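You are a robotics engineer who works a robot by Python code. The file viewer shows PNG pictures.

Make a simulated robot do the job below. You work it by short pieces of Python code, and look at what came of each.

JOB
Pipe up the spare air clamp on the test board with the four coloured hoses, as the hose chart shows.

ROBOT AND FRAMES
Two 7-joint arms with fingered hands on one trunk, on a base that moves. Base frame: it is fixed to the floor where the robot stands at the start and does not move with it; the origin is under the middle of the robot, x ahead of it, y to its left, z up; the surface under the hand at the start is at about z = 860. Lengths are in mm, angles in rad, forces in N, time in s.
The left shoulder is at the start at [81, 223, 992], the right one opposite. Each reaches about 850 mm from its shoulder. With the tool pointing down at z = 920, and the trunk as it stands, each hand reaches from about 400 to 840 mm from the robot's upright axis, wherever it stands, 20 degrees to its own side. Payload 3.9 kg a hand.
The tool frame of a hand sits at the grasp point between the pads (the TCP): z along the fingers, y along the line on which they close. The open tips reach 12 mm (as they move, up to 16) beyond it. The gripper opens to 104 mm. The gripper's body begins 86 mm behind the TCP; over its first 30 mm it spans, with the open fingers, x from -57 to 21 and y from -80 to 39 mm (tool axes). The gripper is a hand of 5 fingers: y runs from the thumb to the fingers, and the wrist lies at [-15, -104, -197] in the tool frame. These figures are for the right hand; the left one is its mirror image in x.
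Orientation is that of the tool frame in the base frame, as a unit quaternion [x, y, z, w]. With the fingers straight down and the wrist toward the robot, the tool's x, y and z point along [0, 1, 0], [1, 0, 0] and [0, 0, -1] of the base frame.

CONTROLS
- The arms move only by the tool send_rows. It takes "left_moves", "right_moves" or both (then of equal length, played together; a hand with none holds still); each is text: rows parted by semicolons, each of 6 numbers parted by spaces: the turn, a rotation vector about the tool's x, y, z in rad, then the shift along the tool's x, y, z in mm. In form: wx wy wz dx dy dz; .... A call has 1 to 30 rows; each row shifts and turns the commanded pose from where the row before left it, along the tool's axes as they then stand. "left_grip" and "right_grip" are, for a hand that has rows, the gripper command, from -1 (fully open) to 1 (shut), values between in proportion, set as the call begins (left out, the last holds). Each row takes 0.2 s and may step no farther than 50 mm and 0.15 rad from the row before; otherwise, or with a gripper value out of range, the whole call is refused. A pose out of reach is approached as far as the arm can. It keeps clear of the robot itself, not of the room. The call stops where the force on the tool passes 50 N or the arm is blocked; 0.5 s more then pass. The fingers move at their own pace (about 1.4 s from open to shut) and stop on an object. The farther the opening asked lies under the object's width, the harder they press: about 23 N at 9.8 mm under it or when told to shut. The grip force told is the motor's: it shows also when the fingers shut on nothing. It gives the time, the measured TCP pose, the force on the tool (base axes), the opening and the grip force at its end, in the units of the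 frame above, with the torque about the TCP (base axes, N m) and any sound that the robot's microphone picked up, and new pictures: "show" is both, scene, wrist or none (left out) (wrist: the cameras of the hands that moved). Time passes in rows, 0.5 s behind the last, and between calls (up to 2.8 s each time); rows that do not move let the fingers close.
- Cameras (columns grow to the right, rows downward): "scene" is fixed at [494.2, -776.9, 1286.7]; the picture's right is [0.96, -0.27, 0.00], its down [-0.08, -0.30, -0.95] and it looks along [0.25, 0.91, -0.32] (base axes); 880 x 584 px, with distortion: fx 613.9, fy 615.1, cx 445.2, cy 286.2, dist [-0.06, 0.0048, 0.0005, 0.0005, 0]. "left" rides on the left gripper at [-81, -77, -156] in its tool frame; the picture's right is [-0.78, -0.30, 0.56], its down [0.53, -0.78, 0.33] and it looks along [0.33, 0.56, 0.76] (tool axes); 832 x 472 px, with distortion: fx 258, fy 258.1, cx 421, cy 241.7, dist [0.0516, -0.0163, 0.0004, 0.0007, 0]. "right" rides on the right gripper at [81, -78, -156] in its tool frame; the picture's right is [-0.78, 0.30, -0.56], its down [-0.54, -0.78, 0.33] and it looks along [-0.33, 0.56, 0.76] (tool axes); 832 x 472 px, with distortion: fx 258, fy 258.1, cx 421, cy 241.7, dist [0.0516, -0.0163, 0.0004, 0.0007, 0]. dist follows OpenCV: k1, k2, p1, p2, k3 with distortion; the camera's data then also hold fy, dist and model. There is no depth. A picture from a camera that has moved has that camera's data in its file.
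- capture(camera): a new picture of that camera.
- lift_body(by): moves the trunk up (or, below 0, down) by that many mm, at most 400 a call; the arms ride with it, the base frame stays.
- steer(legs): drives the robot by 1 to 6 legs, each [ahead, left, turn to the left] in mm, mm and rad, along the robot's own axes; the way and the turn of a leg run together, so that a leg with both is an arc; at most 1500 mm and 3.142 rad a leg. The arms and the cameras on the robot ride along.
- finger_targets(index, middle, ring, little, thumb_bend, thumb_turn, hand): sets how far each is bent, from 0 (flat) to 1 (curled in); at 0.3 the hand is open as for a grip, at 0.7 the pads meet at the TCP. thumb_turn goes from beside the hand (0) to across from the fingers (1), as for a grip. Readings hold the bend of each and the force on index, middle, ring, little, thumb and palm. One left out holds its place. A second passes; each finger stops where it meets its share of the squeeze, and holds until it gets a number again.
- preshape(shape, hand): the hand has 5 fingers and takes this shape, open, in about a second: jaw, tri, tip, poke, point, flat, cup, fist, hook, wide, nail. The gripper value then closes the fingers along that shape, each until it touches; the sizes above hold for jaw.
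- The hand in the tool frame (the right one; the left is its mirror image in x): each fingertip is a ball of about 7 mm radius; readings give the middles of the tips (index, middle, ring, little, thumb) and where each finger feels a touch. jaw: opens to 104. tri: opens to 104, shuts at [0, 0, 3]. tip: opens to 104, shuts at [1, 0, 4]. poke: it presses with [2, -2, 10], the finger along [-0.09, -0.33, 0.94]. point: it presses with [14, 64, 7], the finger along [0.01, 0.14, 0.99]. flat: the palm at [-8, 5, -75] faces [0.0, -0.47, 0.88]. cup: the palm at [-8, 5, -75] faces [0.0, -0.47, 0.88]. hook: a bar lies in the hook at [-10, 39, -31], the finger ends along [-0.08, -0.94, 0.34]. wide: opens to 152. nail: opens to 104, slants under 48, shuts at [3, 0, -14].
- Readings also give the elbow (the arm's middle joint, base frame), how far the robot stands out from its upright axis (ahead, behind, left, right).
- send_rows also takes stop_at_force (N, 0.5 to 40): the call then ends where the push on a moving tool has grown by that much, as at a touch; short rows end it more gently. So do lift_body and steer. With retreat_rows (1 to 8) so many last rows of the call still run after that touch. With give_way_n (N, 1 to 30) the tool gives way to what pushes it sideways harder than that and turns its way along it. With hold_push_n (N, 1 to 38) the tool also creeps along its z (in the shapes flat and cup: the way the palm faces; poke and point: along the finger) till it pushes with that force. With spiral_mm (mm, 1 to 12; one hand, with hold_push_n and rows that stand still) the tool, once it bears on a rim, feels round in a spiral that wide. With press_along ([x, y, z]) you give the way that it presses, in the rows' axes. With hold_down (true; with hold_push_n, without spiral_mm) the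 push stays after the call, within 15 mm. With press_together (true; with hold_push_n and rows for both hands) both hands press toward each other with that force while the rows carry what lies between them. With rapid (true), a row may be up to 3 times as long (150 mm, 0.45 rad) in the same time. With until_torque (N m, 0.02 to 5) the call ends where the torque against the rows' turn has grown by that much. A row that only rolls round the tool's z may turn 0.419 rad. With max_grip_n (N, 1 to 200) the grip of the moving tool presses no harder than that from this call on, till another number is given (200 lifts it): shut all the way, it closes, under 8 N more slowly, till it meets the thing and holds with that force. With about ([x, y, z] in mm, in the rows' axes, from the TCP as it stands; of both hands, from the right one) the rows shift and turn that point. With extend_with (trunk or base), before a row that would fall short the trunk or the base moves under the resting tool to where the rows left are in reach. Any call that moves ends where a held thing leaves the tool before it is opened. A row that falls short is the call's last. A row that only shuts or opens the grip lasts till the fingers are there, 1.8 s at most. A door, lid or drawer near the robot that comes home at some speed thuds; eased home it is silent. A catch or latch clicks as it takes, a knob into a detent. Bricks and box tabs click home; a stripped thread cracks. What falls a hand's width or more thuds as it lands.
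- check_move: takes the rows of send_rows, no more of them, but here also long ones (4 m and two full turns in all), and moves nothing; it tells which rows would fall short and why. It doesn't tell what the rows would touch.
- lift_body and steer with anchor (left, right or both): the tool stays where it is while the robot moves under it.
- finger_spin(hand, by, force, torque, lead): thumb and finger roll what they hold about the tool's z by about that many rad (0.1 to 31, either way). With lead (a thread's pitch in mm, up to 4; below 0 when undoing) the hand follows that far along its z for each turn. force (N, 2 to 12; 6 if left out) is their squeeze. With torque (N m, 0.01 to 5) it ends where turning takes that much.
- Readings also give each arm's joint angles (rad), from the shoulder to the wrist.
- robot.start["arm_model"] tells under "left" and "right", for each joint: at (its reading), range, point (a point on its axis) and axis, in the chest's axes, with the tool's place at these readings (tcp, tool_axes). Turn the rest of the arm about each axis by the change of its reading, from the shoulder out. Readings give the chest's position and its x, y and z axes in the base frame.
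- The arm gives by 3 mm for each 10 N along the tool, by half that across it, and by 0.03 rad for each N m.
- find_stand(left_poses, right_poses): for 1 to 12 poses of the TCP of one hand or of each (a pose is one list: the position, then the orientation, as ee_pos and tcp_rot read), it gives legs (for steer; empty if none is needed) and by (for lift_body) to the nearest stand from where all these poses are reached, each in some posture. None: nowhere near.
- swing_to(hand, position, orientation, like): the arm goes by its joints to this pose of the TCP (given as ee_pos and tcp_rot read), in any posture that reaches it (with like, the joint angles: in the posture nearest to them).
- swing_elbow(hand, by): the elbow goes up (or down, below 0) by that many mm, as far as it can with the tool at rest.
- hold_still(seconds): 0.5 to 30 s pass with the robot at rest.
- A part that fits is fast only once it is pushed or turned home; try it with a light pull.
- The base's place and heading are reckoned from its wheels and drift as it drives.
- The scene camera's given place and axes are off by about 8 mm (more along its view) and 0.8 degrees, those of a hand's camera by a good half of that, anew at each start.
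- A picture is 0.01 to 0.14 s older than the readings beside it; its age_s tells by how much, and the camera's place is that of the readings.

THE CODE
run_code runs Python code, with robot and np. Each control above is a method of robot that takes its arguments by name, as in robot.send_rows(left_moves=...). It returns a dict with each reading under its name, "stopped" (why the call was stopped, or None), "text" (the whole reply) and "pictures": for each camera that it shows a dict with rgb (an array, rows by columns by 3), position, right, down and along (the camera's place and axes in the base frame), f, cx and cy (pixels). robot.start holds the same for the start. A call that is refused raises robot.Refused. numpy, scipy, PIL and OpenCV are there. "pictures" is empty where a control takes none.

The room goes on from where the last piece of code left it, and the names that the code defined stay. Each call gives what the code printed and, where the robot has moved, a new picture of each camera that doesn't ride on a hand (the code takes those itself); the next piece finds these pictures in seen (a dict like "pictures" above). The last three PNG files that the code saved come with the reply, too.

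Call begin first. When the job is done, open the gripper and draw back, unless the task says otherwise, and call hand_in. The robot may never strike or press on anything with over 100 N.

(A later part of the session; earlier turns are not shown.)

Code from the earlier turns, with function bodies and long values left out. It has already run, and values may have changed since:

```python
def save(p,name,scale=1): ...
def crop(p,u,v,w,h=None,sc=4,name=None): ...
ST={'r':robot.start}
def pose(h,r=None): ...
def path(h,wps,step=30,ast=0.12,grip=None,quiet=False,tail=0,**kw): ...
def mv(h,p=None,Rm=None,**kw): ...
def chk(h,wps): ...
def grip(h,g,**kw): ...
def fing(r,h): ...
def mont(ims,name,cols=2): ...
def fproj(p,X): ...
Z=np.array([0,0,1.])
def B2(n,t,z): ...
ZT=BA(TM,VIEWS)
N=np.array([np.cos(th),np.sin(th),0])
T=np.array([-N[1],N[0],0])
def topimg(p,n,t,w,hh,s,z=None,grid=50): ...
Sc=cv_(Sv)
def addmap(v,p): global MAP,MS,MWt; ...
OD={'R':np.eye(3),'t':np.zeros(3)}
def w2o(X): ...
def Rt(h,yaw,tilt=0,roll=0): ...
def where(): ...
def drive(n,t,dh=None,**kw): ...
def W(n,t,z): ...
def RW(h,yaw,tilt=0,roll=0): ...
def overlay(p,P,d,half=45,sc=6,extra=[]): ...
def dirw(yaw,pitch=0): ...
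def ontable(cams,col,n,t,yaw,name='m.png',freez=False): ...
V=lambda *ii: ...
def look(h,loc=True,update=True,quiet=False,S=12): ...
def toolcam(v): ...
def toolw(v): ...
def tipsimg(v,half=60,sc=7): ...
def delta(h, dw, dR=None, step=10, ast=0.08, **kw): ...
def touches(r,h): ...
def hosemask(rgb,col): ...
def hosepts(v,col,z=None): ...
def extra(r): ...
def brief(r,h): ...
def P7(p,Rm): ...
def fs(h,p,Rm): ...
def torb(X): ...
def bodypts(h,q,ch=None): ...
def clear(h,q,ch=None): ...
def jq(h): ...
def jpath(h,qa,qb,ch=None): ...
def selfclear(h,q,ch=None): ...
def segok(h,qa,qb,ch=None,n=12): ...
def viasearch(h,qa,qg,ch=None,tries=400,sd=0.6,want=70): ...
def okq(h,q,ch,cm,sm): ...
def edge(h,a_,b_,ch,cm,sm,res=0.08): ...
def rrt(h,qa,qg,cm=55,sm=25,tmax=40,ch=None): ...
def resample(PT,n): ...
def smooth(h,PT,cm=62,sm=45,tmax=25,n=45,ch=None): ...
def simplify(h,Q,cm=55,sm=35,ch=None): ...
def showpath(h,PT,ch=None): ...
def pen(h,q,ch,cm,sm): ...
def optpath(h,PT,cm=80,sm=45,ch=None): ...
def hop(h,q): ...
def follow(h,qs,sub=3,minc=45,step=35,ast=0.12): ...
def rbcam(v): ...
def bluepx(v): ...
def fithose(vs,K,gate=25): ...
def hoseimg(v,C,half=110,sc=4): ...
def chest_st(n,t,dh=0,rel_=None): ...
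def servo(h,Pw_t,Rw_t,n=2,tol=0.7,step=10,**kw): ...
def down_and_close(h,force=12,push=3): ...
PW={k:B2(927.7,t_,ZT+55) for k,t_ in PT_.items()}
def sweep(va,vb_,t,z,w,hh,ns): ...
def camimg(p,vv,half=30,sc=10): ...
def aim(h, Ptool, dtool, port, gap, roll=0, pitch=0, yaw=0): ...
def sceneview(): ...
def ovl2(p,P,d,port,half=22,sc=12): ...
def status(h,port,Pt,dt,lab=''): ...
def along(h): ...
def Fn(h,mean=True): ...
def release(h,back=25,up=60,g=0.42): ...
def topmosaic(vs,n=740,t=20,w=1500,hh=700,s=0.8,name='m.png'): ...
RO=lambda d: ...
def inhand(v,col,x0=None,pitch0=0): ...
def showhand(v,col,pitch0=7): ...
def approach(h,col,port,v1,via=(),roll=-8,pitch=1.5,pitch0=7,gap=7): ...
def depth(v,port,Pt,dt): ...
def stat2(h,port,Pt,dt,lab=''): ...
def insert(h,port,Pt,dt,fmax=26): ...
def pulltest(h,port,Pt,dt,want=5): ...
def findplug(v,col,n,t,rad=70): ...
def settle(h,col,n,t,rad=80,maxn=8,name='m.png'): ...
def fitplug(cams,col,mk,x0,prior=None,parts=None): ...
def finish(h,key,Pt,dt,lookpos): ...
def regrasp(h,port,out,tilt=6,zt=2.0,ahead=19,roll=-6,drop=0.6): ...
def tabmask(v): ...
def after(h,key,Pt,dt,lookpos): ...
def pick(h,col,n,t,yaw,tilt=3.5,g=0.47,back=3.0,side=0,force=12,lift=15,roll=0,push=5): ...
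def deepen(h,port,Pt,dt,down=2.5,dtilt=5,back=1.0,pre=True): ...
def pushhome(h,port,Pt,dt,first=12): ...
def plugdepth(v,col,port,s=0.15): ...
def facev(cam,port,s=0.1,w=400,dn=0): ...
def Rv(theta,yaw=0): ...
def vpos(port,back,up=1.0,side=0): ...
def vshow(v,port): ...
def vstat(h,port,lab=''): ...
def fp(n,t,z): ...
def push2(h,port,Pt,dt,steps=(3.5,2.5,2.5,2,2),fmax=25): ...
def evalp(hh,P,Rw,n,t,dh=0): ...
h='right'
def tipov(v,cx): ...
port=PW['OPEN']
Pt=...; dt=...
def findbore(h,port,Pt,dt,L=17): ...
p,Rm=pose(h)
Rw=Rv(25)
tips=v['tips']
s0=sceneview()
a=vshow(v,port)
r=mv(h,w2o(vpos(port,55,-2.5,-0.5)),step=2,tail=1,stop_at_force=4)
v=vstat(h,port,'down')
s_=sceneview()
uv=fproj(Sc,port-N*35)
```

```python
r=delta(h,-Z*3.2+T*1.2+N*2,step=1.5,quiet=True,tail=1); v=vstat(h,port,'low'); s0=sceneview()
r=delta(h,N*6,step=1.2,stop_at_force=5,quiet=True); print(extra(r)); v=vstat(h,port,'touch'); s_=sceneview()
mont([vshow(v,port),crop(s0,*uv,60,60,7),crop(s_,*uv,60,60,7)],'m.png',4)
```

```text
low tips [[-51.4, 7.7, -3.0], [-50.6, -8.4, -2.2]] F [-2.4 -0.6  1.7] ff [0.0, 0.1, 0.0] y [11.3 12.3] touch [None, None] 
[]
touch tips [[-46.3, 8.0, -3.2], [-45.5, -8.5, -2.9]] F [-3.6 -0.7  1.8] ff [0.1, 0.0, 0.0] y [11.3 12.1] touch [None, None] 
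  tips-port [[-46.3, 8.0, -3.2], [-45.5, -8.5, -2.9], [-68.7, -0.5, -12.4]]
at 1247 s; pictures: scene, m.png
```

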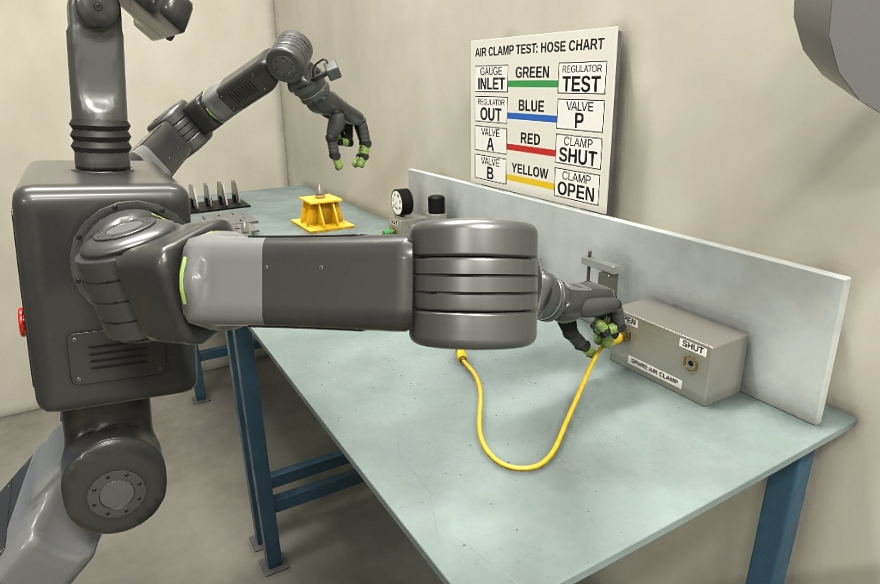

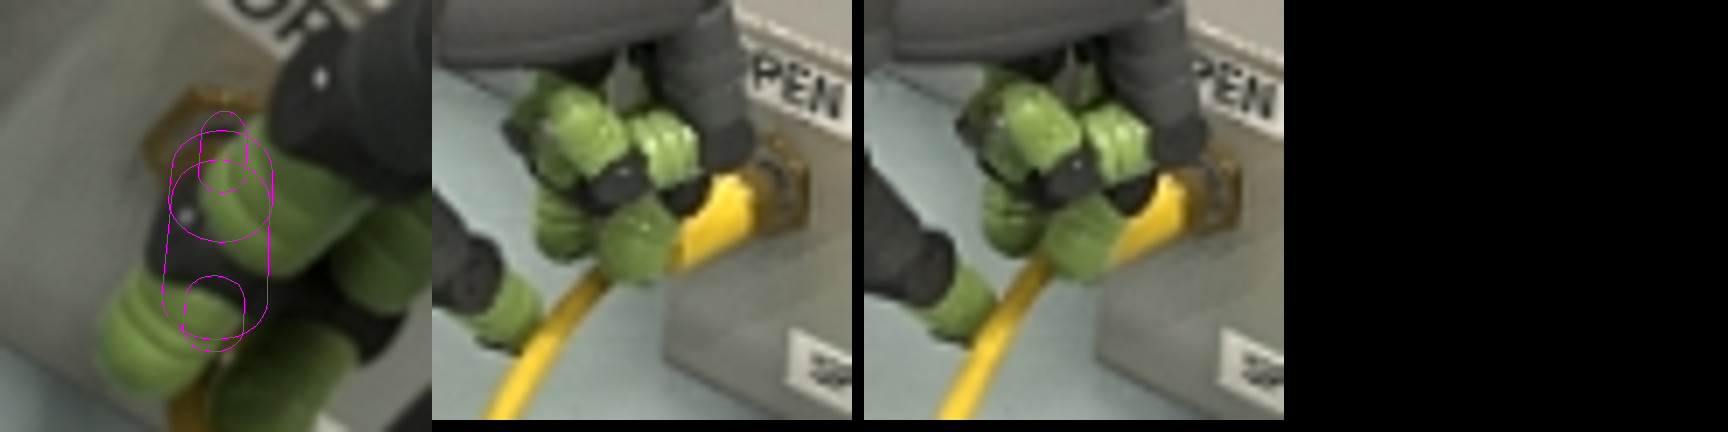

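```python
snap=False
for dv in (N*2.5,N*2.0+Z*0.7,N*1.5+Z*1.5):
    r=delta(h,dv,step=1.0,stop_at_force=12,quiet=True); snap|='snap' in r['text']; print(extra(r)); v=vstat(h,port,'push'); snap|='snap' in ST['r']['text']
    if snap: break
s_=sceneview(); mont([vshow(v,port),crop(s_,*uv,60,60,7)],'m.png',4)
```

```text
[]
push tips [[-44.7, 9.0, -3.6], [-44.0, -9.1, -2.6]] F [-0.7 -0.9  2.9] ff [0.0, 0.7, 0.0] y [ 9.2 10.2] touch [None, [-38.4, -4.3, -6.4]] 
[]
push tips [[-45.2, 9.4, -4.1], [-43.8, -9.0, -1.8]] F [-1.8 -1.   2.6] ff [0.0, 0.5, 0.0] y [7.2 9.4] touch [None, [-37.8, -4.8, -6.4]] 
[]
push tips [[-44.0, 9.1, -4.0], [-43.2, -8.8, -2.4]] F [-3.2 -0.9  0.9] ff [0.0, 0.1, 0.1] y [7.2 8.5] touch [None, None] 
  tips-port [[-44.0, 9.1, -4.0], [-43.2, -8.8, -2.4], [-62.6, -0.3, -12.3]]
at 1259 s; pictures: scene, m.png
```

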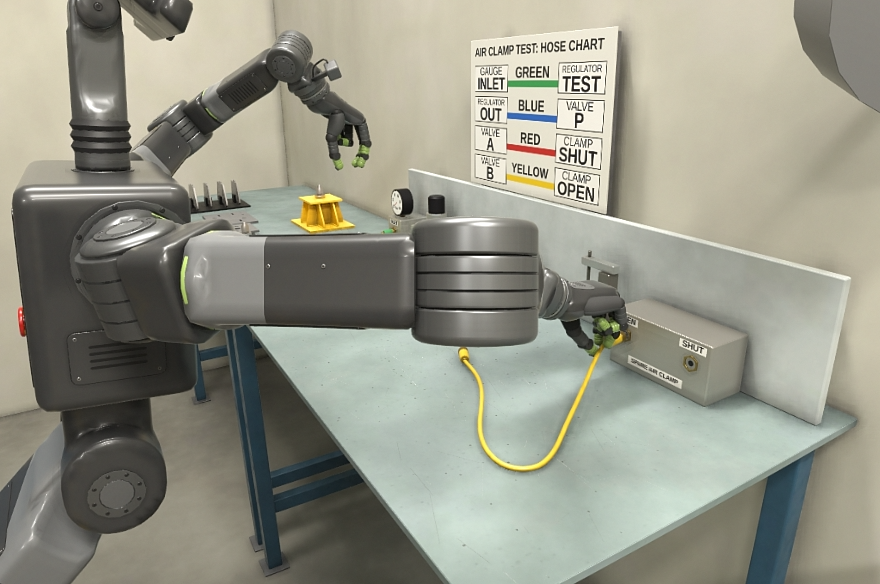

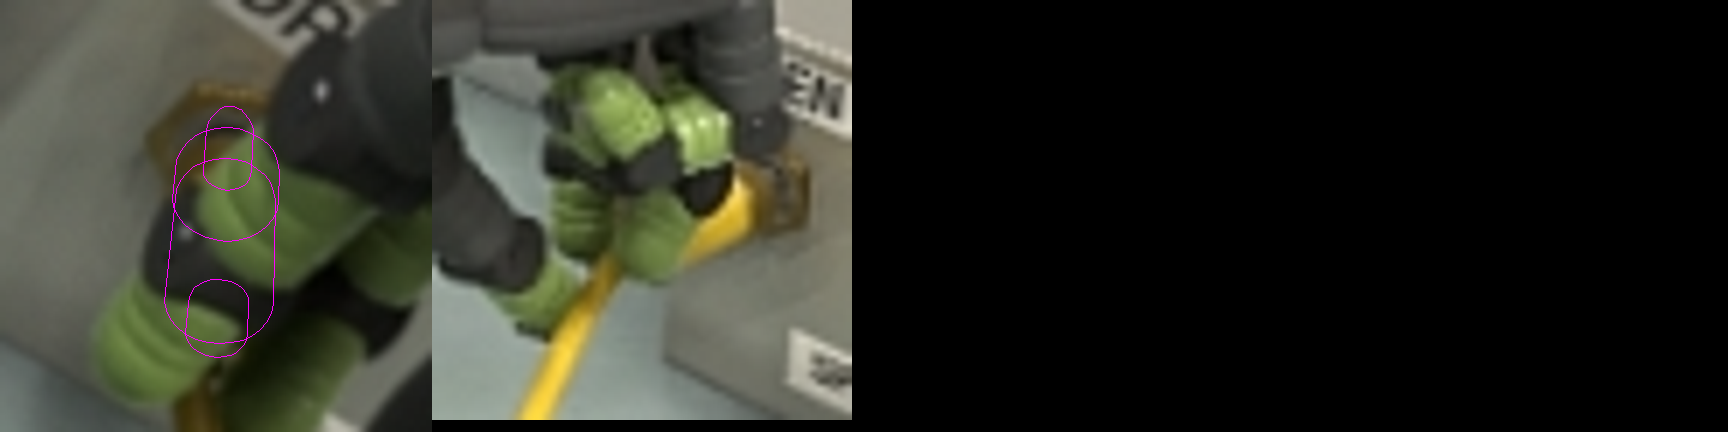

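```python
r=ST['r']; fing(r,h); print(r[h+'_grip_force'],r[h+'_wrist_torque'])
r=delta(h,-N*14+Z*3,step=2,tail=2); fing(r,h); s0=sceneview()
r=delta(h,Z*25,step=5,tail=2); fing(r,h); v=look(h); s_=sceneview()
mont([vshow(v,port),crop(s0,*uv,60,60,7),overlay(s_,port-N*5.5,N,30,7)],'m.png',4)
```

```text
tips [[9.2, 7.2, 4.2], [-8.7, 8.5, 3.1], [-24.9, -6.5, -56.9], [-36.0, -8.0, -63.1], [-0.1, -13.2, 3.9]] bend [0.69, 0.7, 0.96, 0.97, 0.68, 1.0] ff [0.0, 0.1, 0.0, 0.0, 0.1, 0.1] w 3.8
0.5 [-0.03, 0.01, -0.03]
right t 1261.8 w-pos [ 863.2 -279.6  916.6] F(ntz) [ 2.2  0.7 -0.2] w 3.8 gf 0.4 
  tips [[9.2, 7.2, 4.2], [-8.6, 13.7, 5.3], [-24.9, -6.5, -56.9], [-36.0, -8.0, -63.1], [1.3, -9.7, 3.0]] bend [0.69, 0.64, 0.96, 0.97, 0.68, 1.0] ff [0.1, 0.1, 0.0, 0.0, 0.1, 0.0] w 3.8
right t 1263.7 w-pos [ 861.9 -279.1  942. ] F(ntz) [-0.6 -0.5  0. ] w 9.9 gf 0.1 
  tips [[8.6, 13.0, 4.2], [-8.4, 11.6, 5.0], [-24.2, -6.9, -55.6], [-36.0, -8.2, -62.4], [0.3, -13.5, 2.8]] bend [0.65, 0.66, 0.95, 0.96, 0.66, 1.0] ff [0.0, 0.0, 0.0, 0.0, 0.1, 0.0] w 9.9
locate n 53 shift [0.36 0.67] yaw deg 0.08 noise [ 0.    0.    1.37 -0.33 -0.3   0.  ] res px 0.11
  tips-port [[-51.0, 8.5, 27.5], [-51.8, -8.5, 26.2], [-75.5, 0.2, 17.5]]
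at 1264 s; pictures: scene, m.png
```

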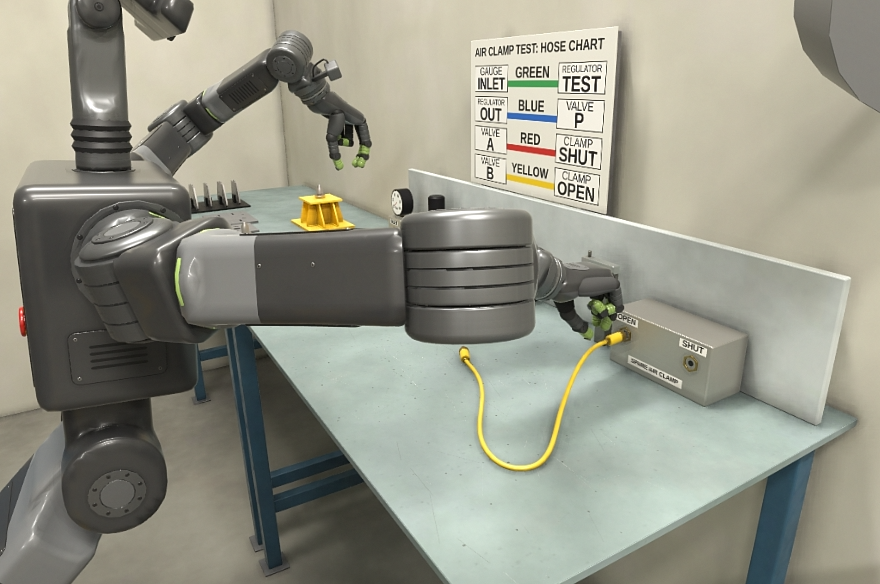

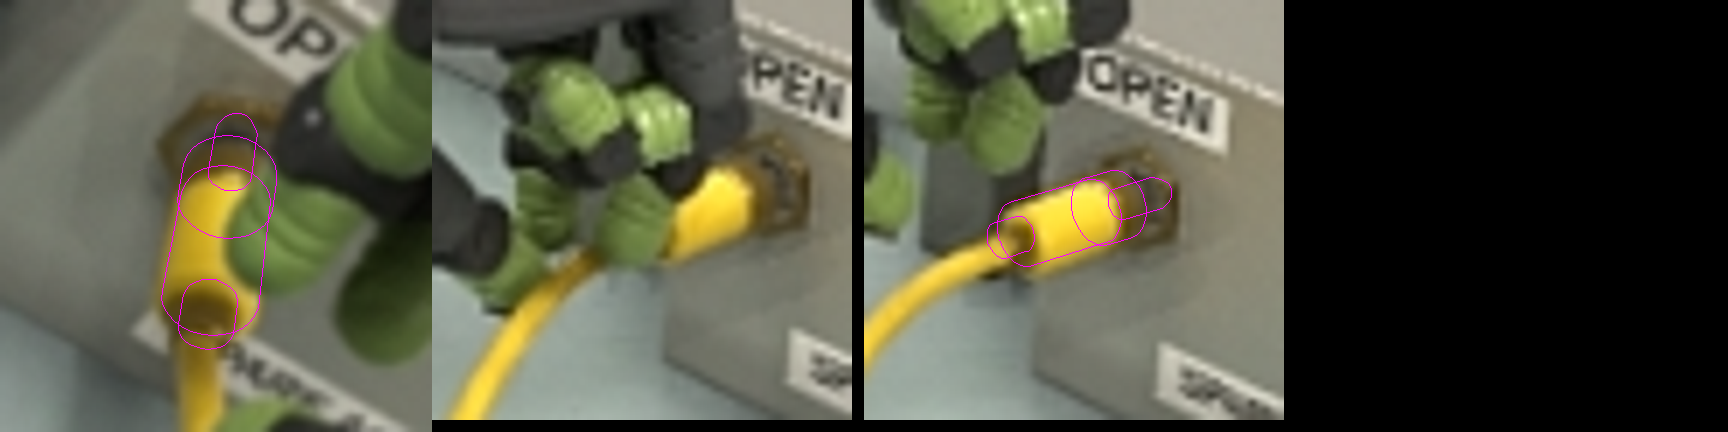

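```python
def regrasp2(h,pe,out,ahead=28,zt=3.3,y=-0.8,tilt=2,roll=8,drop=1.5):
    sg=1 if h=='right' else -1; a=np.radians(tilt); d=np.array([sg*np.cos(a),0,np.sin(a)]); P=np.array([0,y,zt])+d*ahead
    Pg,Rg_=aim(h,P,d,pe-Z*drop,out-13,roll*sg,0)
    r=mv(h,w2o(Pg-N*6+Z*32),OD['R'].T@Rg_,grip=0.47,step=10,ast=0.08,tail=1); print(extra(r))
    servo(h,Pg+Z*18,Rg_,n=1,step=6); v=servo(h,Pg,Rg_,step=3,tol=0.6,stop_at_force=5); print(Fn(h))
    return P,d,v
r=delta(h,Z*20-N*20,step=10,quiet=True)
pe=port-T*1.2-Z*2.0
Pt,dt,v0=regrasp2(h,pe,5.5); s0=sceneview()
r=grip(h,1.0,max_grip_n=12); v=stat2(h,pe,Pt,dt,'regrasped'); fing(ST['r'],h); touches(ST['r'],h); s_=sceneview(); uv=fproj(Sc,port-N*25)
mont([crop(v0,407,280,80,80,5),crop(v,407,280,80,80,5),crop(s0,*uv,50,50,8),crop(s_,*uv,50,50,8)],'m.png',4)
```

```text
right t 1269.7 w-pos [ 887.6 -280.2  947.8] F(ntz) [ 0.5  0.4 -1. ] w 26.4 gf 0.0 
[]
servo err ntz [-0.4  0.4 -0.1]
servo err ntz [ 0.1 -0.  -0.1]
[-0.06 -0.21  0.05]
regrasped tip-port [ 7.3 -0.6 -1.4] F [-0.3 -0.8  0.4] T [-0.01, 0.01, -0.01] ff [7.7, 3.6, 11.2, 0.0] camn 966 
  tips [[9.4, 10.7, 5.6], [-8.6, 9.7, 3.0], [-25.7, -7.2, -63.6], [-35.9, -7.3, -68.1], [-0.1, -13.2, 2.6]] bend [0.66, 0.69, 1.0, 1.0, 0.66, 1.0] ff [7.7, 3.6, 0.0, 0.0, 11.2, 0.0] w 7.3
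   right_touch [[9.1, 7.1, 3.7], [-7.9, 3.0, 4.3], None, None, [0.1, -7.9, 2.4]]
at 1277 s; pictures: scene, m.png
```

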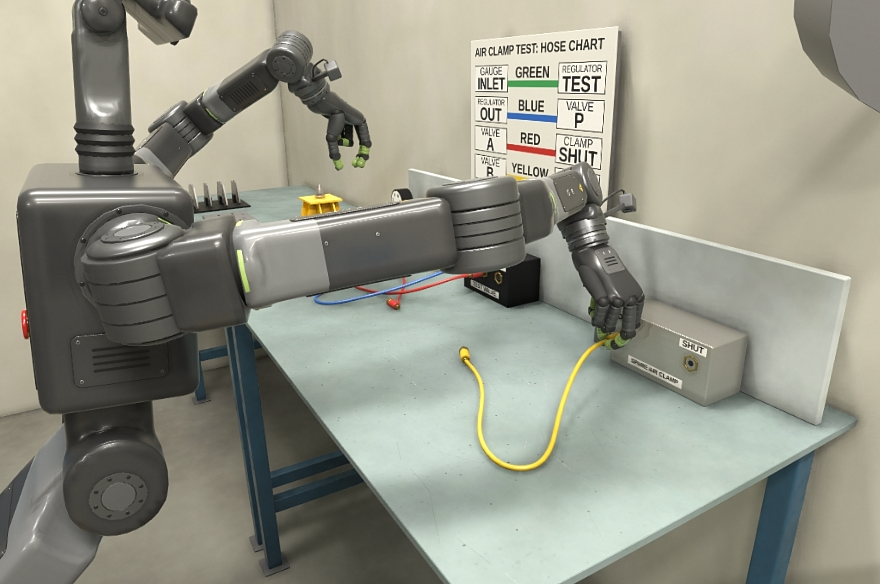

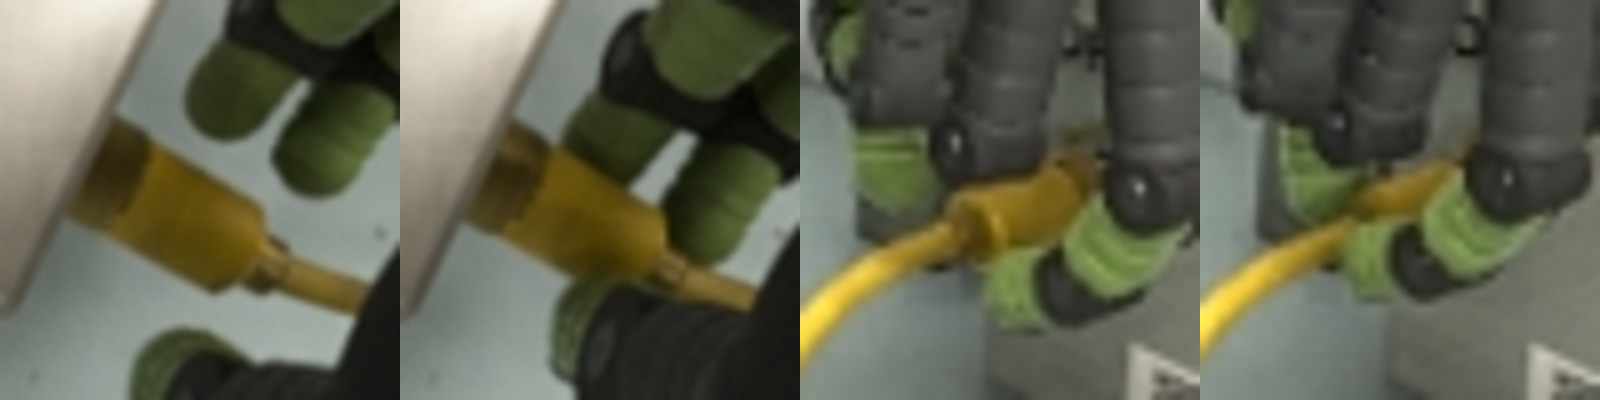

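```python
r=delta(h,Z*1.0,quiet=True)
snap,v=push2(h,pe,Pt,dt,steps=(5,3,2.5,2.5,2,2,2),fmax=28)
mont([crop(v,407,280,80,80,5),crop(sceneview(),*uv,50,50,8)],'m.png',3)
```

```text
push tip-port [ 9.4  0.2 -1. ] F [-7.  -1.  -1.2] T [0.01, 0.09, -0.04] ff [12.7, 10.2, 21.7, 0.0] camn 969 
      [[7.8, 7.6, 4.1], [-7.9, 4.2, 4.0], None, None, [-2.0, -7.3, 3.8]]
push tip-port [10.5 -0.5 -1.8] F [-11.4  -0.3   0.3] T [-0.03, 0.08, -0.06] ff [12.1, 11.6, 22.6, 0.1] camn 970 
      [[7.0, 6.4, 4.7], [-7.4, 5.1, 4.2], None, None, [-2.7, -8.1, 3.1]]
push tip-port [11.7 -0.9 -1.4] F [-14.   -1.7   0.1] T [-0.03, 0.1, -0.04] ff [11.9, 12.8, 22.7, 0.0] camn 972 
      [[5.8, 7.6, 3.9], [-8.2, 4.5, 4.4], None, None, [-3.8, -6.1, 3.6]]
push tip-port [12.3 -1.3 -1.4] F [-18.2  -1.4   0. ] T [-0.01, 0.07, -0.1] ff [11.8, 14.7, 22.7, 0.0] camn 973 
      [[5.5, 6.6, 4.0], [-6.5, 4.6, 3.1], None, None, [-3.2, -7.1, 2.9]]
push tip-port [13.7 -1.9 -0.7] F [-21.6  -2.5  -0.1] T [-0.11, 0.1, -0.11] ff [11.7, 16.2, 22.7, 0.0] camn 975 
      [[5.9, 7.0, 4.9], [-6.5, 4.9, 4.1], None, None, [-4.2, -7.7, 2.8]]
push tip-port [14.4 -2.3 -0.7] F [-23.2  -2.2   0.1] T [-0.03, 0.12, -0.08] ff [11.4, 17.5, 22.8, 0.1] camn 976 
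      [[6.1, 7.3, 5.1], [-7.3, 6.3, 4.2], None, None, [-3.5, -7.1, 3.0]]
['heard: snap']
push tip-port [17.9 -2.6  0.3] F [-20.3  -0.4   0.5] T [-0.01, 0.12, -0.1] ff [10.8, 16.6, 23.2, 0.0] camn 979 
      [[6.1, 6.0, 4.4], [-6.6, 5.6, 3.9], None, None, [-3.8, -6.0, 3.5]]
SNAP
at 1287 s; pictures: scene, m.png
```

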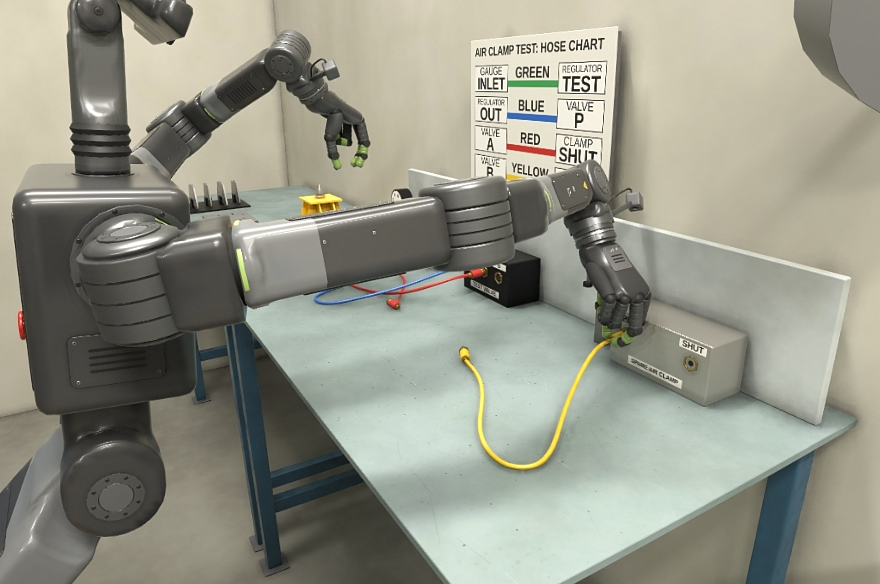

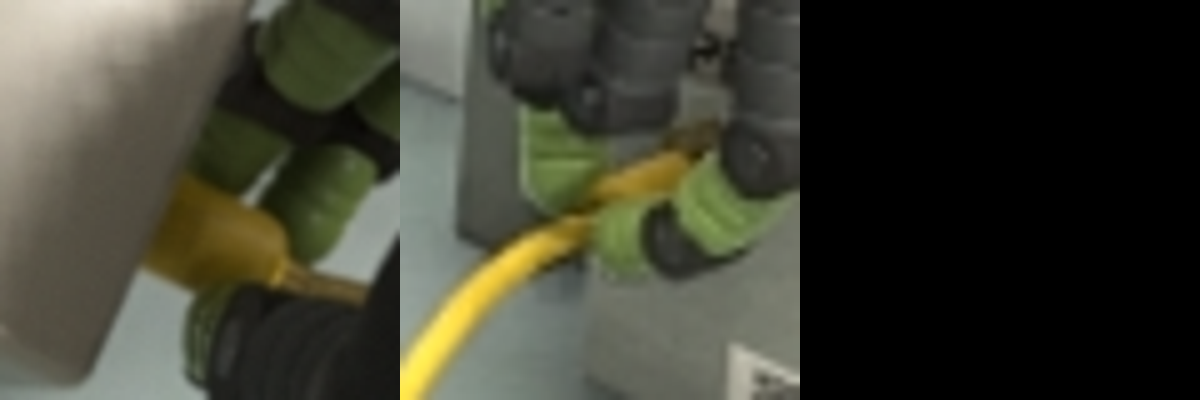

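```python
for i in range(6):
    f=Fn(h)[0]
    if f>4.5: break
    delta(h,-N*float(np.clip((6.5-f)*0.35,1.2,5)),step=1.0,quiet=True,stop_at_force=28); v=stat2(h,pe,Pt,dt,'pull')
release(h); r=mv(h,W(840,-280,985),RW(h,25,8),step=20,tail=1); v=look(h); s_=sceneview()
a=[plugdepth(v,'yellow',port),overlay(s_,port,N,30,7)]
r=mv(h,W(750,-150,985),RW(h,60,0),step=25,tail=1); v2=look(h); save(v2,'l.png'); a.append(topimg(v2['w'],730,-130,500,400,0.5,grid=20)); mont(a,'m.png',3)
```

```text
pull tip-port [17.2 -2.   0.1] F [-13.1  -1.2   1.4] T [-0.02, 0.04, -0.09] ff [11.8, 14.2, 22.8, 0.0] camn 977 
pull tip-port [16.3 -2.   1. ] F [0.4 0.1 2. ] T [0.0, 0.0, -0.06] ff [11.8, 10.0, 22.9, 0.0] camn 974 
pull tip-port [15.2 -1.6  0.4] F [4.9 0.4 2.2] T [0.04, -0.02, -0.01] ff [12.1, 9.1, 22.5, 0.1] camn 973 
right t 1292.6 w-pos [ 901.5 -282.2  918.1] F(ntz) [ 0.2 -0.8  0.4] w 31.4 gf 0.1 
right t 1297.1 w-pos [ 851.6 -282.6  978. ] F(ntz) [-0.1  0.9 -0.2] w 30.6 gf 0.1 
right t 1298.2 w-pos [ 839.2 -279.4  986. ] F(ntz) [-0.3 -0.7  1.5] w 30.6 gf 0.0 
locate n 35 shift [ 0.92 -0.68] yaw deg 0.04 noise [ 0.   -0.   -0.38 -0.08  0.13  0.  ] res px 0.17
right t 1300.5 w-pos [ 750.5 -151.8  984.3] F(ntz) [-0.1  0.6  0.6] w 30.6 gf 0.0 
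locate n 88 shift [1.57 1.24] yaw deg -0.01 noise [ 0.01  0.01  0.53 -0.18 -0.05 -0.  ] res px 0.11
at 1301 s; pictures: scene, l.png, m.png
```

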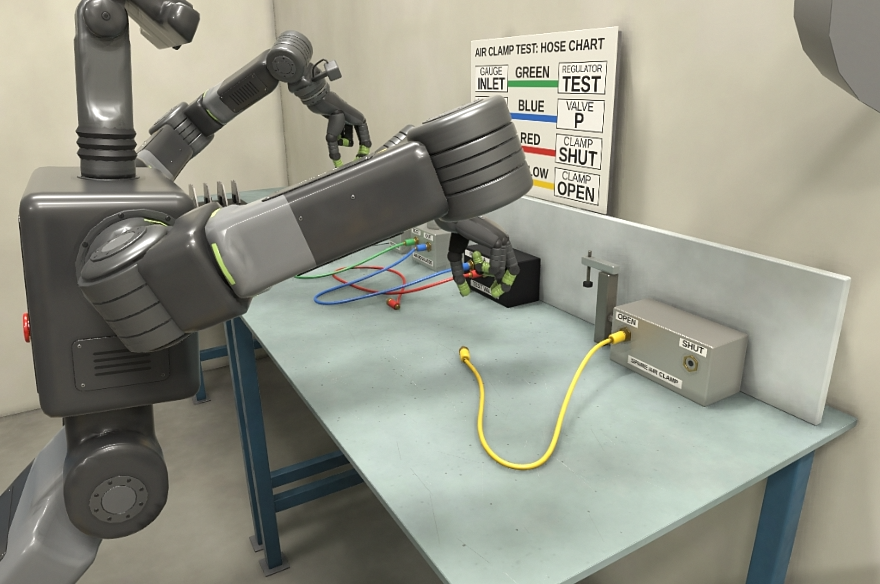

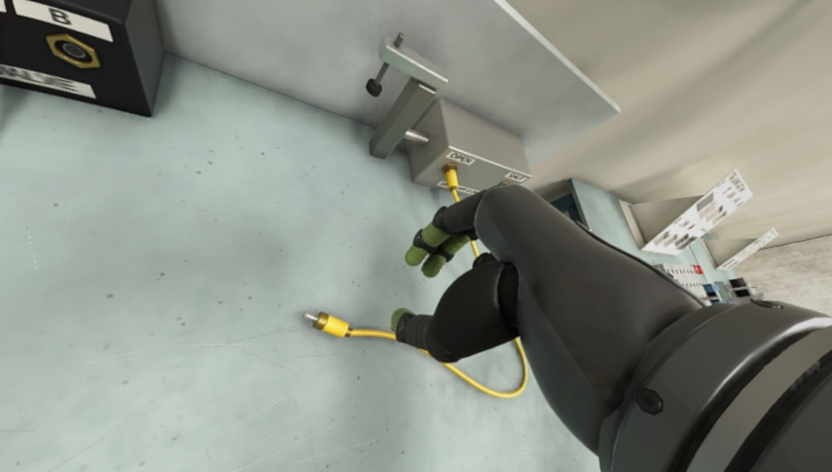

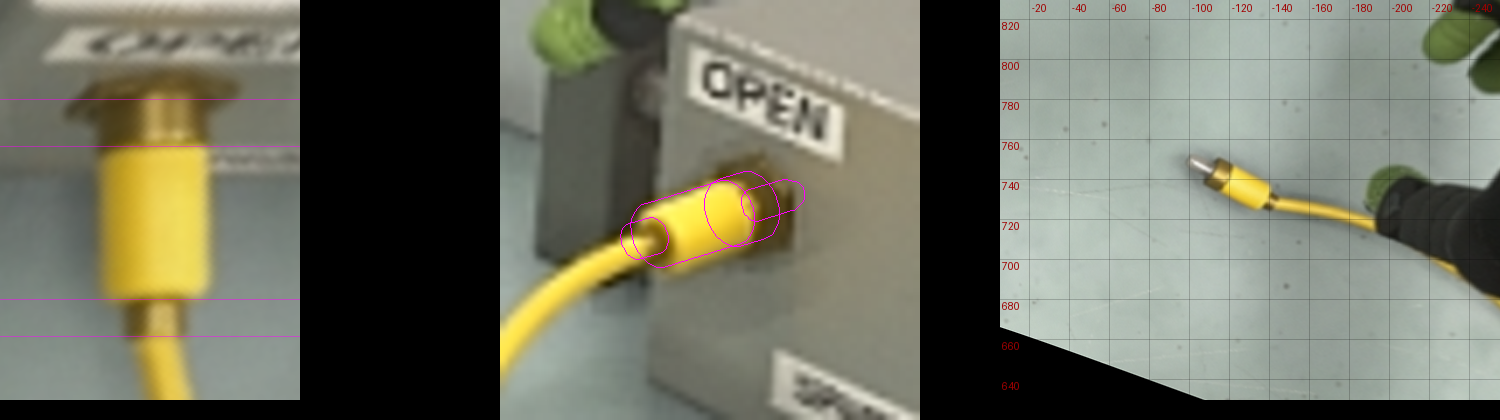

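```python
for (n_,t_,dh) in [(258,150,0),(258,220,0),(258,290,0)]:
    print(n_,t_,dh)
    print('   pick',evalp('right',B2(738,-124,ZT+8),Rt('right',61,0.3),n_,t_,dh))
    print('   B   ',evalp('right',B2(908,51,ZT+54),Rt('right',0,2,8),n_,t_,dh))
r=delta(h,Z*30,step=15,quiet=True)
drive(256,240)
r=mv(h,W(738,-124,ZT+90),RW(h,61,0.3),grip=0.52,step=30,tail=1); print(extra(r),jq(h)); v=look(h,S=20); where()
e=ontable([v['w']],'yellow',738,-124,61,'m.png'); print(where())
```

```text
258 150 0
   pick [1.5, 1.0, -1.5, 2.1, 0.8, -1.5, 1.6] m0.39 e0.000 c(197, 5, 4)
   B    [1.7, -0.1, -1.6, 0.5, 1.2, -1.8, 2.1] m0.19 e0.000 c(28, 5, 6)
258 220 0
   pick [1.4, 1.2, -1.4, 2.1, 0.8, -1.4, 1.4] m0.43 e0.000 c(197, 5, 4)
   B    [1.8, 0.1, -1.8, 0.7, 1.3, -1.8, 2.1] m0.23 e0.000 c(28, 5, 6)
258 290 0
   pick [1.3, 1.4, -1.3, 2.0, 0.9, -1.3, 1.2] m0.52 e0.000 c(197, 5, 4)
   B    [1.8, 0.3, -1.8, 0.8, 1.3, -1.8, 2.1] m0.26 e0.000 c(28, 5, 6)
drive None now (array([260.83, 241.98]), np.float64(0.5937517232832216)) t 1304.3
right t 1307.4 w-pos [ 736.8 -124.1  953.8] F(ntz) [-0.4  0.1 -0.4] w 23.3 gf 0.1 
[] [ 2.08  1.28 -1.86  2.07  1.09 -1.43  1.34]
locate n 91 shift [-0.3  -4.18] yaw deg -0.33 noise [-0.   -0.02 -0.43 -0.29  0.22 -0.01] res px 0.09
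yellow centre n,t [ 737.61 -124.89] yaw 62.4 
(array([260.95, 240.58]), np.float64(0.26754605475549414))
at 1308 s; pictures: scene, m.png
```

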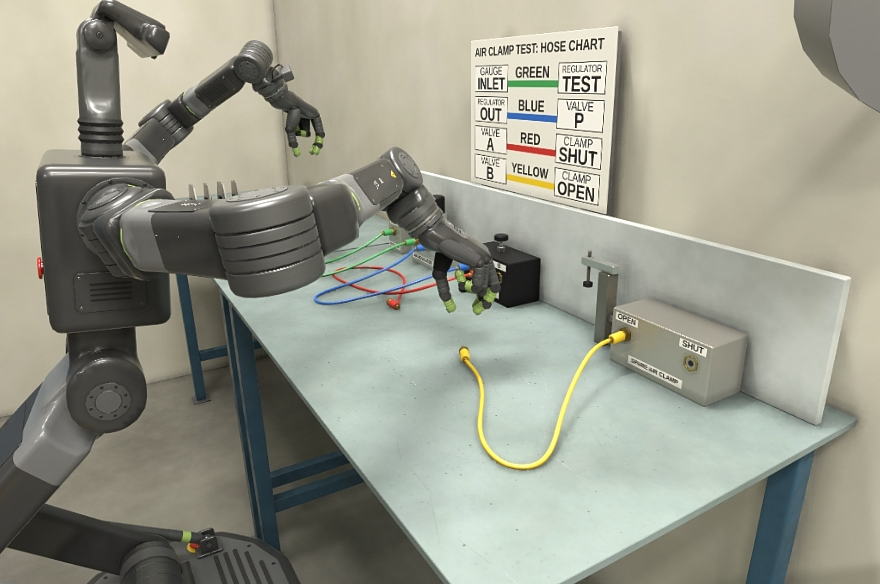

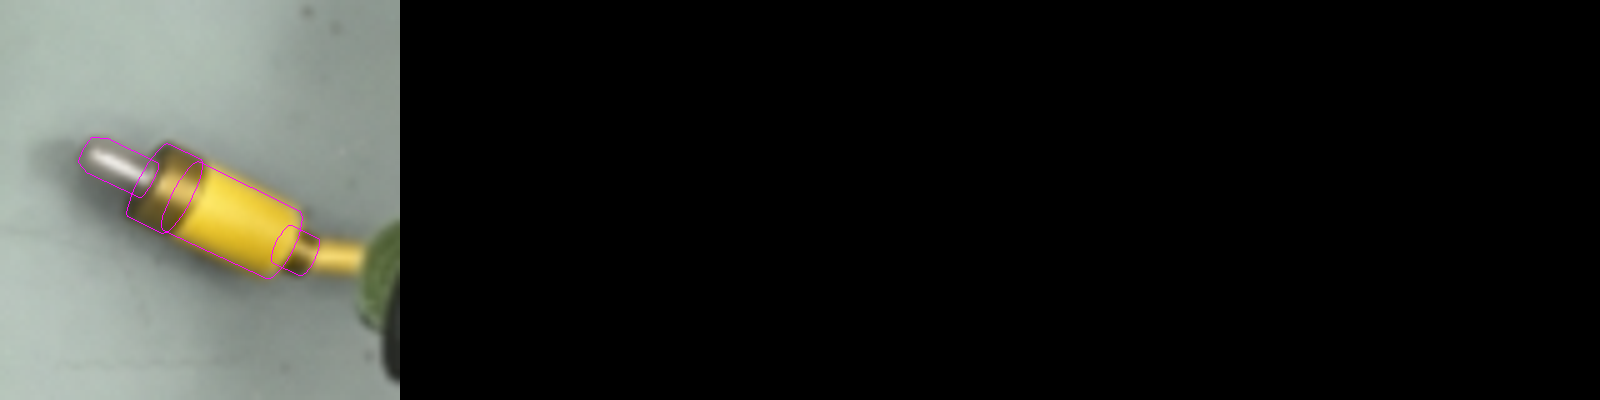

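```python
port=PW['B']
via=[(W(760,-90,ZT+45),RW(h,50,0.5)),(W(820,10,ZT+62),RW(h,15,1.5,4))]
c=chk(h,[(W(e[0],e[1],ZT+8),RW(h,e[2],0.3))]+via+[(W(908,51,ZT+54),RW(h,0,2.5,8))])
v0,v1=pick(h,'yellow',*e,tilt=0.3,back=4,g=0.52,force=10,push=4,lift=15)
mont([crop(v0,407,280,80,80,5),showhand(v1,'yellow',0.3),crop(v1,407,280,80,80,5)],'m.png',3)
```

```text
every row is in reach
right fingertips at the last pose, as now bent (base frame): [[869.0, 295.0, 909.0], [852.0, 291.0, 909.0], [829.0, 302.0, 970.0], [818.0, 298.0, 977.0], [849.0, 330.0, 916.0]]
right t 1308.8 w-pos [ 735.9 -129.1  907.2] F(ntz) [ 0.7 -0.6 -0.3] w 23.3 gf 0.0 
servo err ntz [0.5 0.  0.3]
right t 1313.8 w-pos [ 735.  -130.5  872.1] F(ntz) [ 0.2 -1.1 -0.6] w 25.9 gf 0.1 ["stopped in row 11 (right hand): the force on the tool changed by as much as was asked; the commanded pose now lies on the row's line, as far along as the tool got"]
  down ff [1.0, 0.9, 0.0, 0.0, 3.5, 0.0] [ 735.25 -130.42  871.9 ]
  tips [[8.3, 10.9, 3.7], [-8.7, 10.9, 4.7], [-25.0, -7.4, -61.5], [-35.5, -6.9, -67.9], [-0.1, -14.0, 2.7]] bend [0.67, 0.67, 1.0, 1.0, 0.64, 1.0] ff [6.6, 4.7, 0.0, 0.0, 11.0, 0.0] w 10.5
   right_touch [[7.9, 7.1, 6.2], [-9.3, 5.6, 3.9], None, None, [1.1, -11.0, 3.6]]
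right t 1317.6 w-pos [ 736.4 -128.9  884.6] F(ntz) [-0.6 -0.3 -0.7] w 10.5 gf 9.8 
  tips [[8.3, 10.9, 3.7], [-8.7, 10.9, 4.7], [-24.6, -4.2, -64.9], [-37.3, -6.2, -70.3], [-0.1, -14.0, 2.7]] bend [0.67, 0.67, 1.0, 1.0, 0.64, 1.0] ff [4.7, 4.5, 0.1, 0.0, 9.1, 0.0] w 10.5
   right_touch [[9.0, 5.7, 3.9], [-9.6, 5.9, 2.6], None, None, [-0.6, -8.3, 2.9]]
  inhand ahead 17.9 y -2.2 z 3.3 yaw -1.1 pitch 1.0 tip [30.88 -2.83  3.8 ]
at 1318 s; pictures: scene, m.png
```

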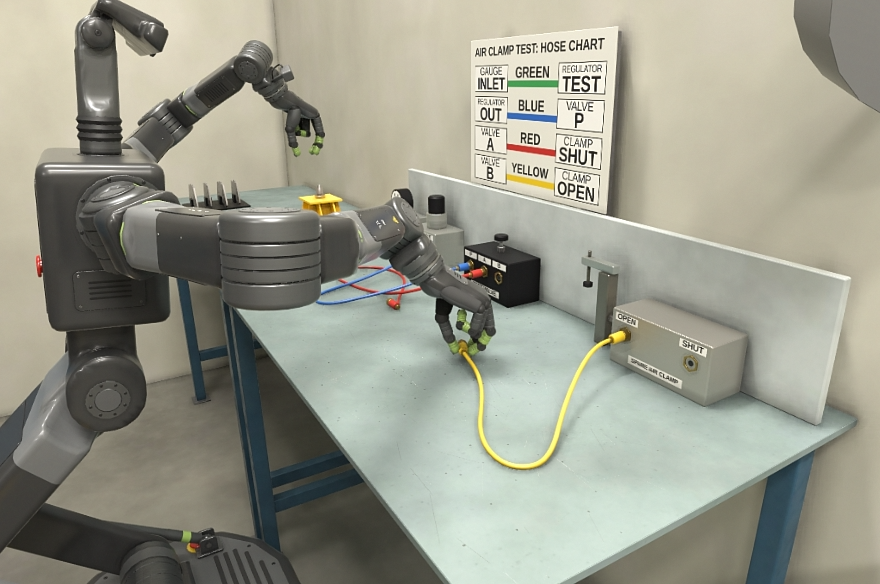

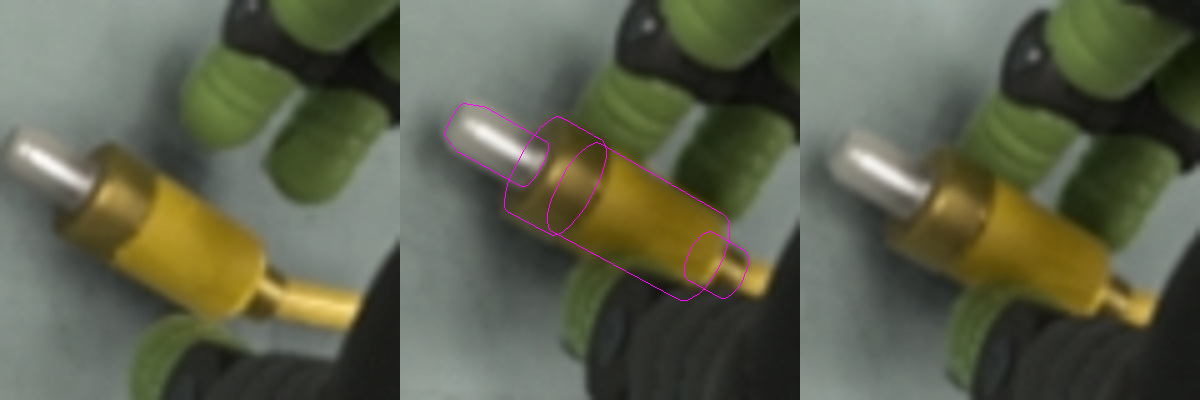

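```python
pe=port-T*1.0-Z*1.8
res=approach(h,'yellow',pe,v1,via=via,pitch0=0.3,pitch=2.0,roll=-8)
if res: Pt,dt=res
touches(ST['r'],h); print(Fn(h)); v=look(h); save(v,'l.png')
```

```text
right t 1322.2 w-pos [869.8  48.2 922.5] F(ntz) [ 1.2 -0.7 -1. ] w 10.5 gf 10.1 
  inhand ahead 17.6 y -1.6 z 3.0 yaw -5.5 pitch 2.4 tip [30.45 -4.56  4.23]
   right_touch [[8.8, 5.8, 4.4], [-9.5, 5.1, 4.4], None, None, [-0.4, -8.7, 2.9]]
servo err ntz [-0.6  0.7  0.2]
[ 1.78  0.27 -1.74  0.94  1.32 -1.82  2.28] cam [ 961.   95. 1086.]
  inhand ahead 17.5 y -2.0 z 2.9 yaw -6.1 pitch 2.4 tip [30.32 -5.19  4.23]
   right_touch [[7.8, 5.6, 3.8], [-8.9, 6.7, 3.7], None, None, [0.2, -8.8, 3.4]]
[ 0.01 -0.07 -0.1 ]
locate n 41 shift [-0.19  0.07] yaw deg 0.01 noise [-0.    0.   -0.07 -0.16  0.24  0.  ] res px 0.11
at 1326 s; pictures: scene, m.png, l.png
```

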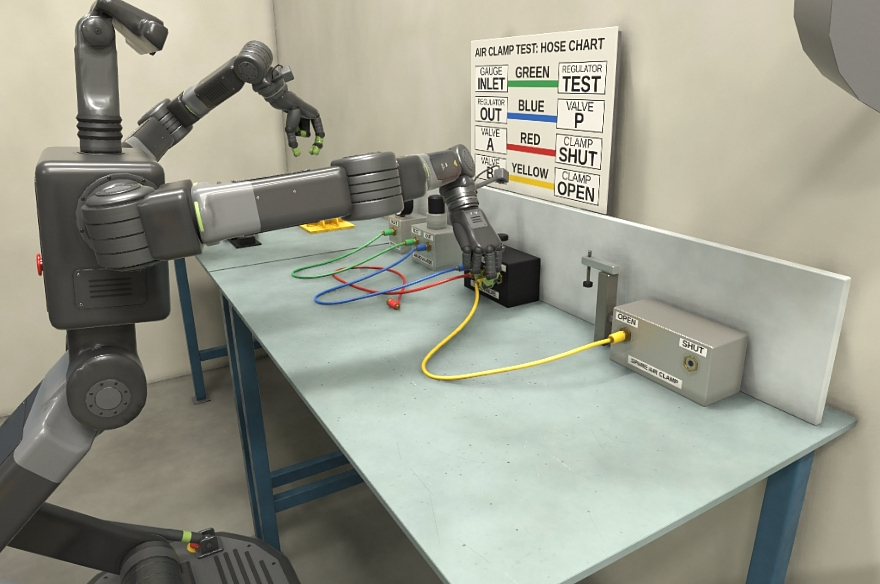

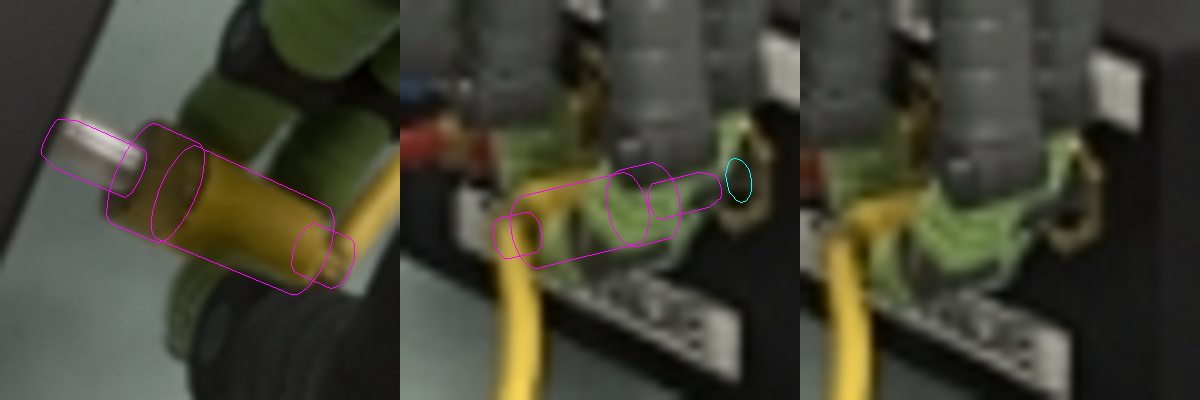

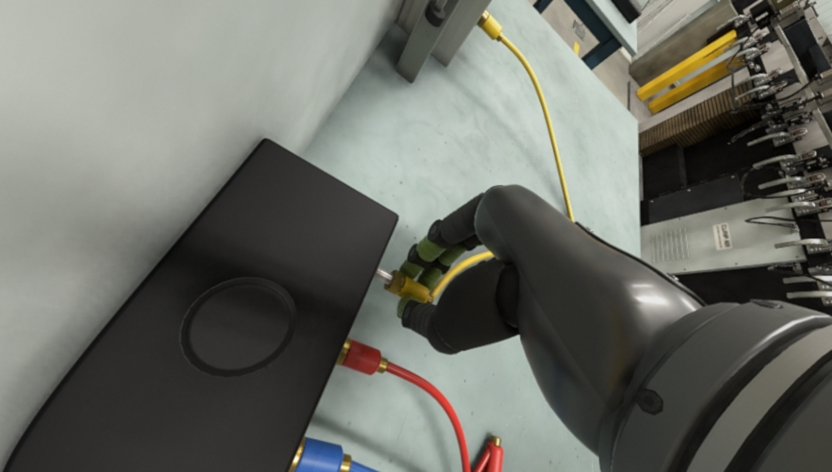

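```python
im=showhand(v,'yellow',0.3); Pt,dt=v['P'],v['d']; Pg,Rg_=aim(h,Pt,dt,pe,6,8,2.0)
v=servo(h,Pg,Rg_,step=4,n=1); v=findbore(h,pe,Pt,dt)
```

```text
inhand ahead 17.5 y -2.0 z 2.8 yaw -5.7 pitch 2.2 tip [30.36 -5.01  4.03]
servo err ntz [0.7 0.2 0.1]
right t 1329.8 w-pos [900.6  49.7 916.4] F(ntz) [-2.9  0.1 -0.3] w 10.0 gf 9.6 ["stopped in row 9 (right hand): the force on the tool changed by as much as was asked; the commanded pose now lies on the row's line, as far along as the tool got"]
touch tip-port [ 3.6  0.2 -0.7] F [-3.1  0.3  0.1] T [-0.02, 0.03, 0.02] ff [4.4, 5.2, 9.7, 0.0] camn 973 
['the right tool went since the first touch: [3.2, -0.3, 4.0]']
spiral tip-port [ 6.9 -0.5  3.4] F [-1.1  3.6 -2.3] T [-0.03, 0.02, 0.06] ff [4.0, 6.0, 14.2, 0.0] camn 976 
  tips [[9.6, 8.4, 3.9], [-9.3, 11.0, 3.5], [-24.6, -4.2, -64.9], [-37.3, -6.2, -70.3], [1.0, -13.2, 2.0]] bend [0.68, 0.67, 1.0, 1.0, 0.64, 1.0] ff [4.0, 6.0, 0.1, 0.0, 14.2, 0.0] w 9.9
   right_touch [[9.0, 4.8, 4.9], [-8.8, 5.9, 3.0], None, None, [0.3, -8.4, 2.3]]
at 1348 s; pictures: scene, m.png
```

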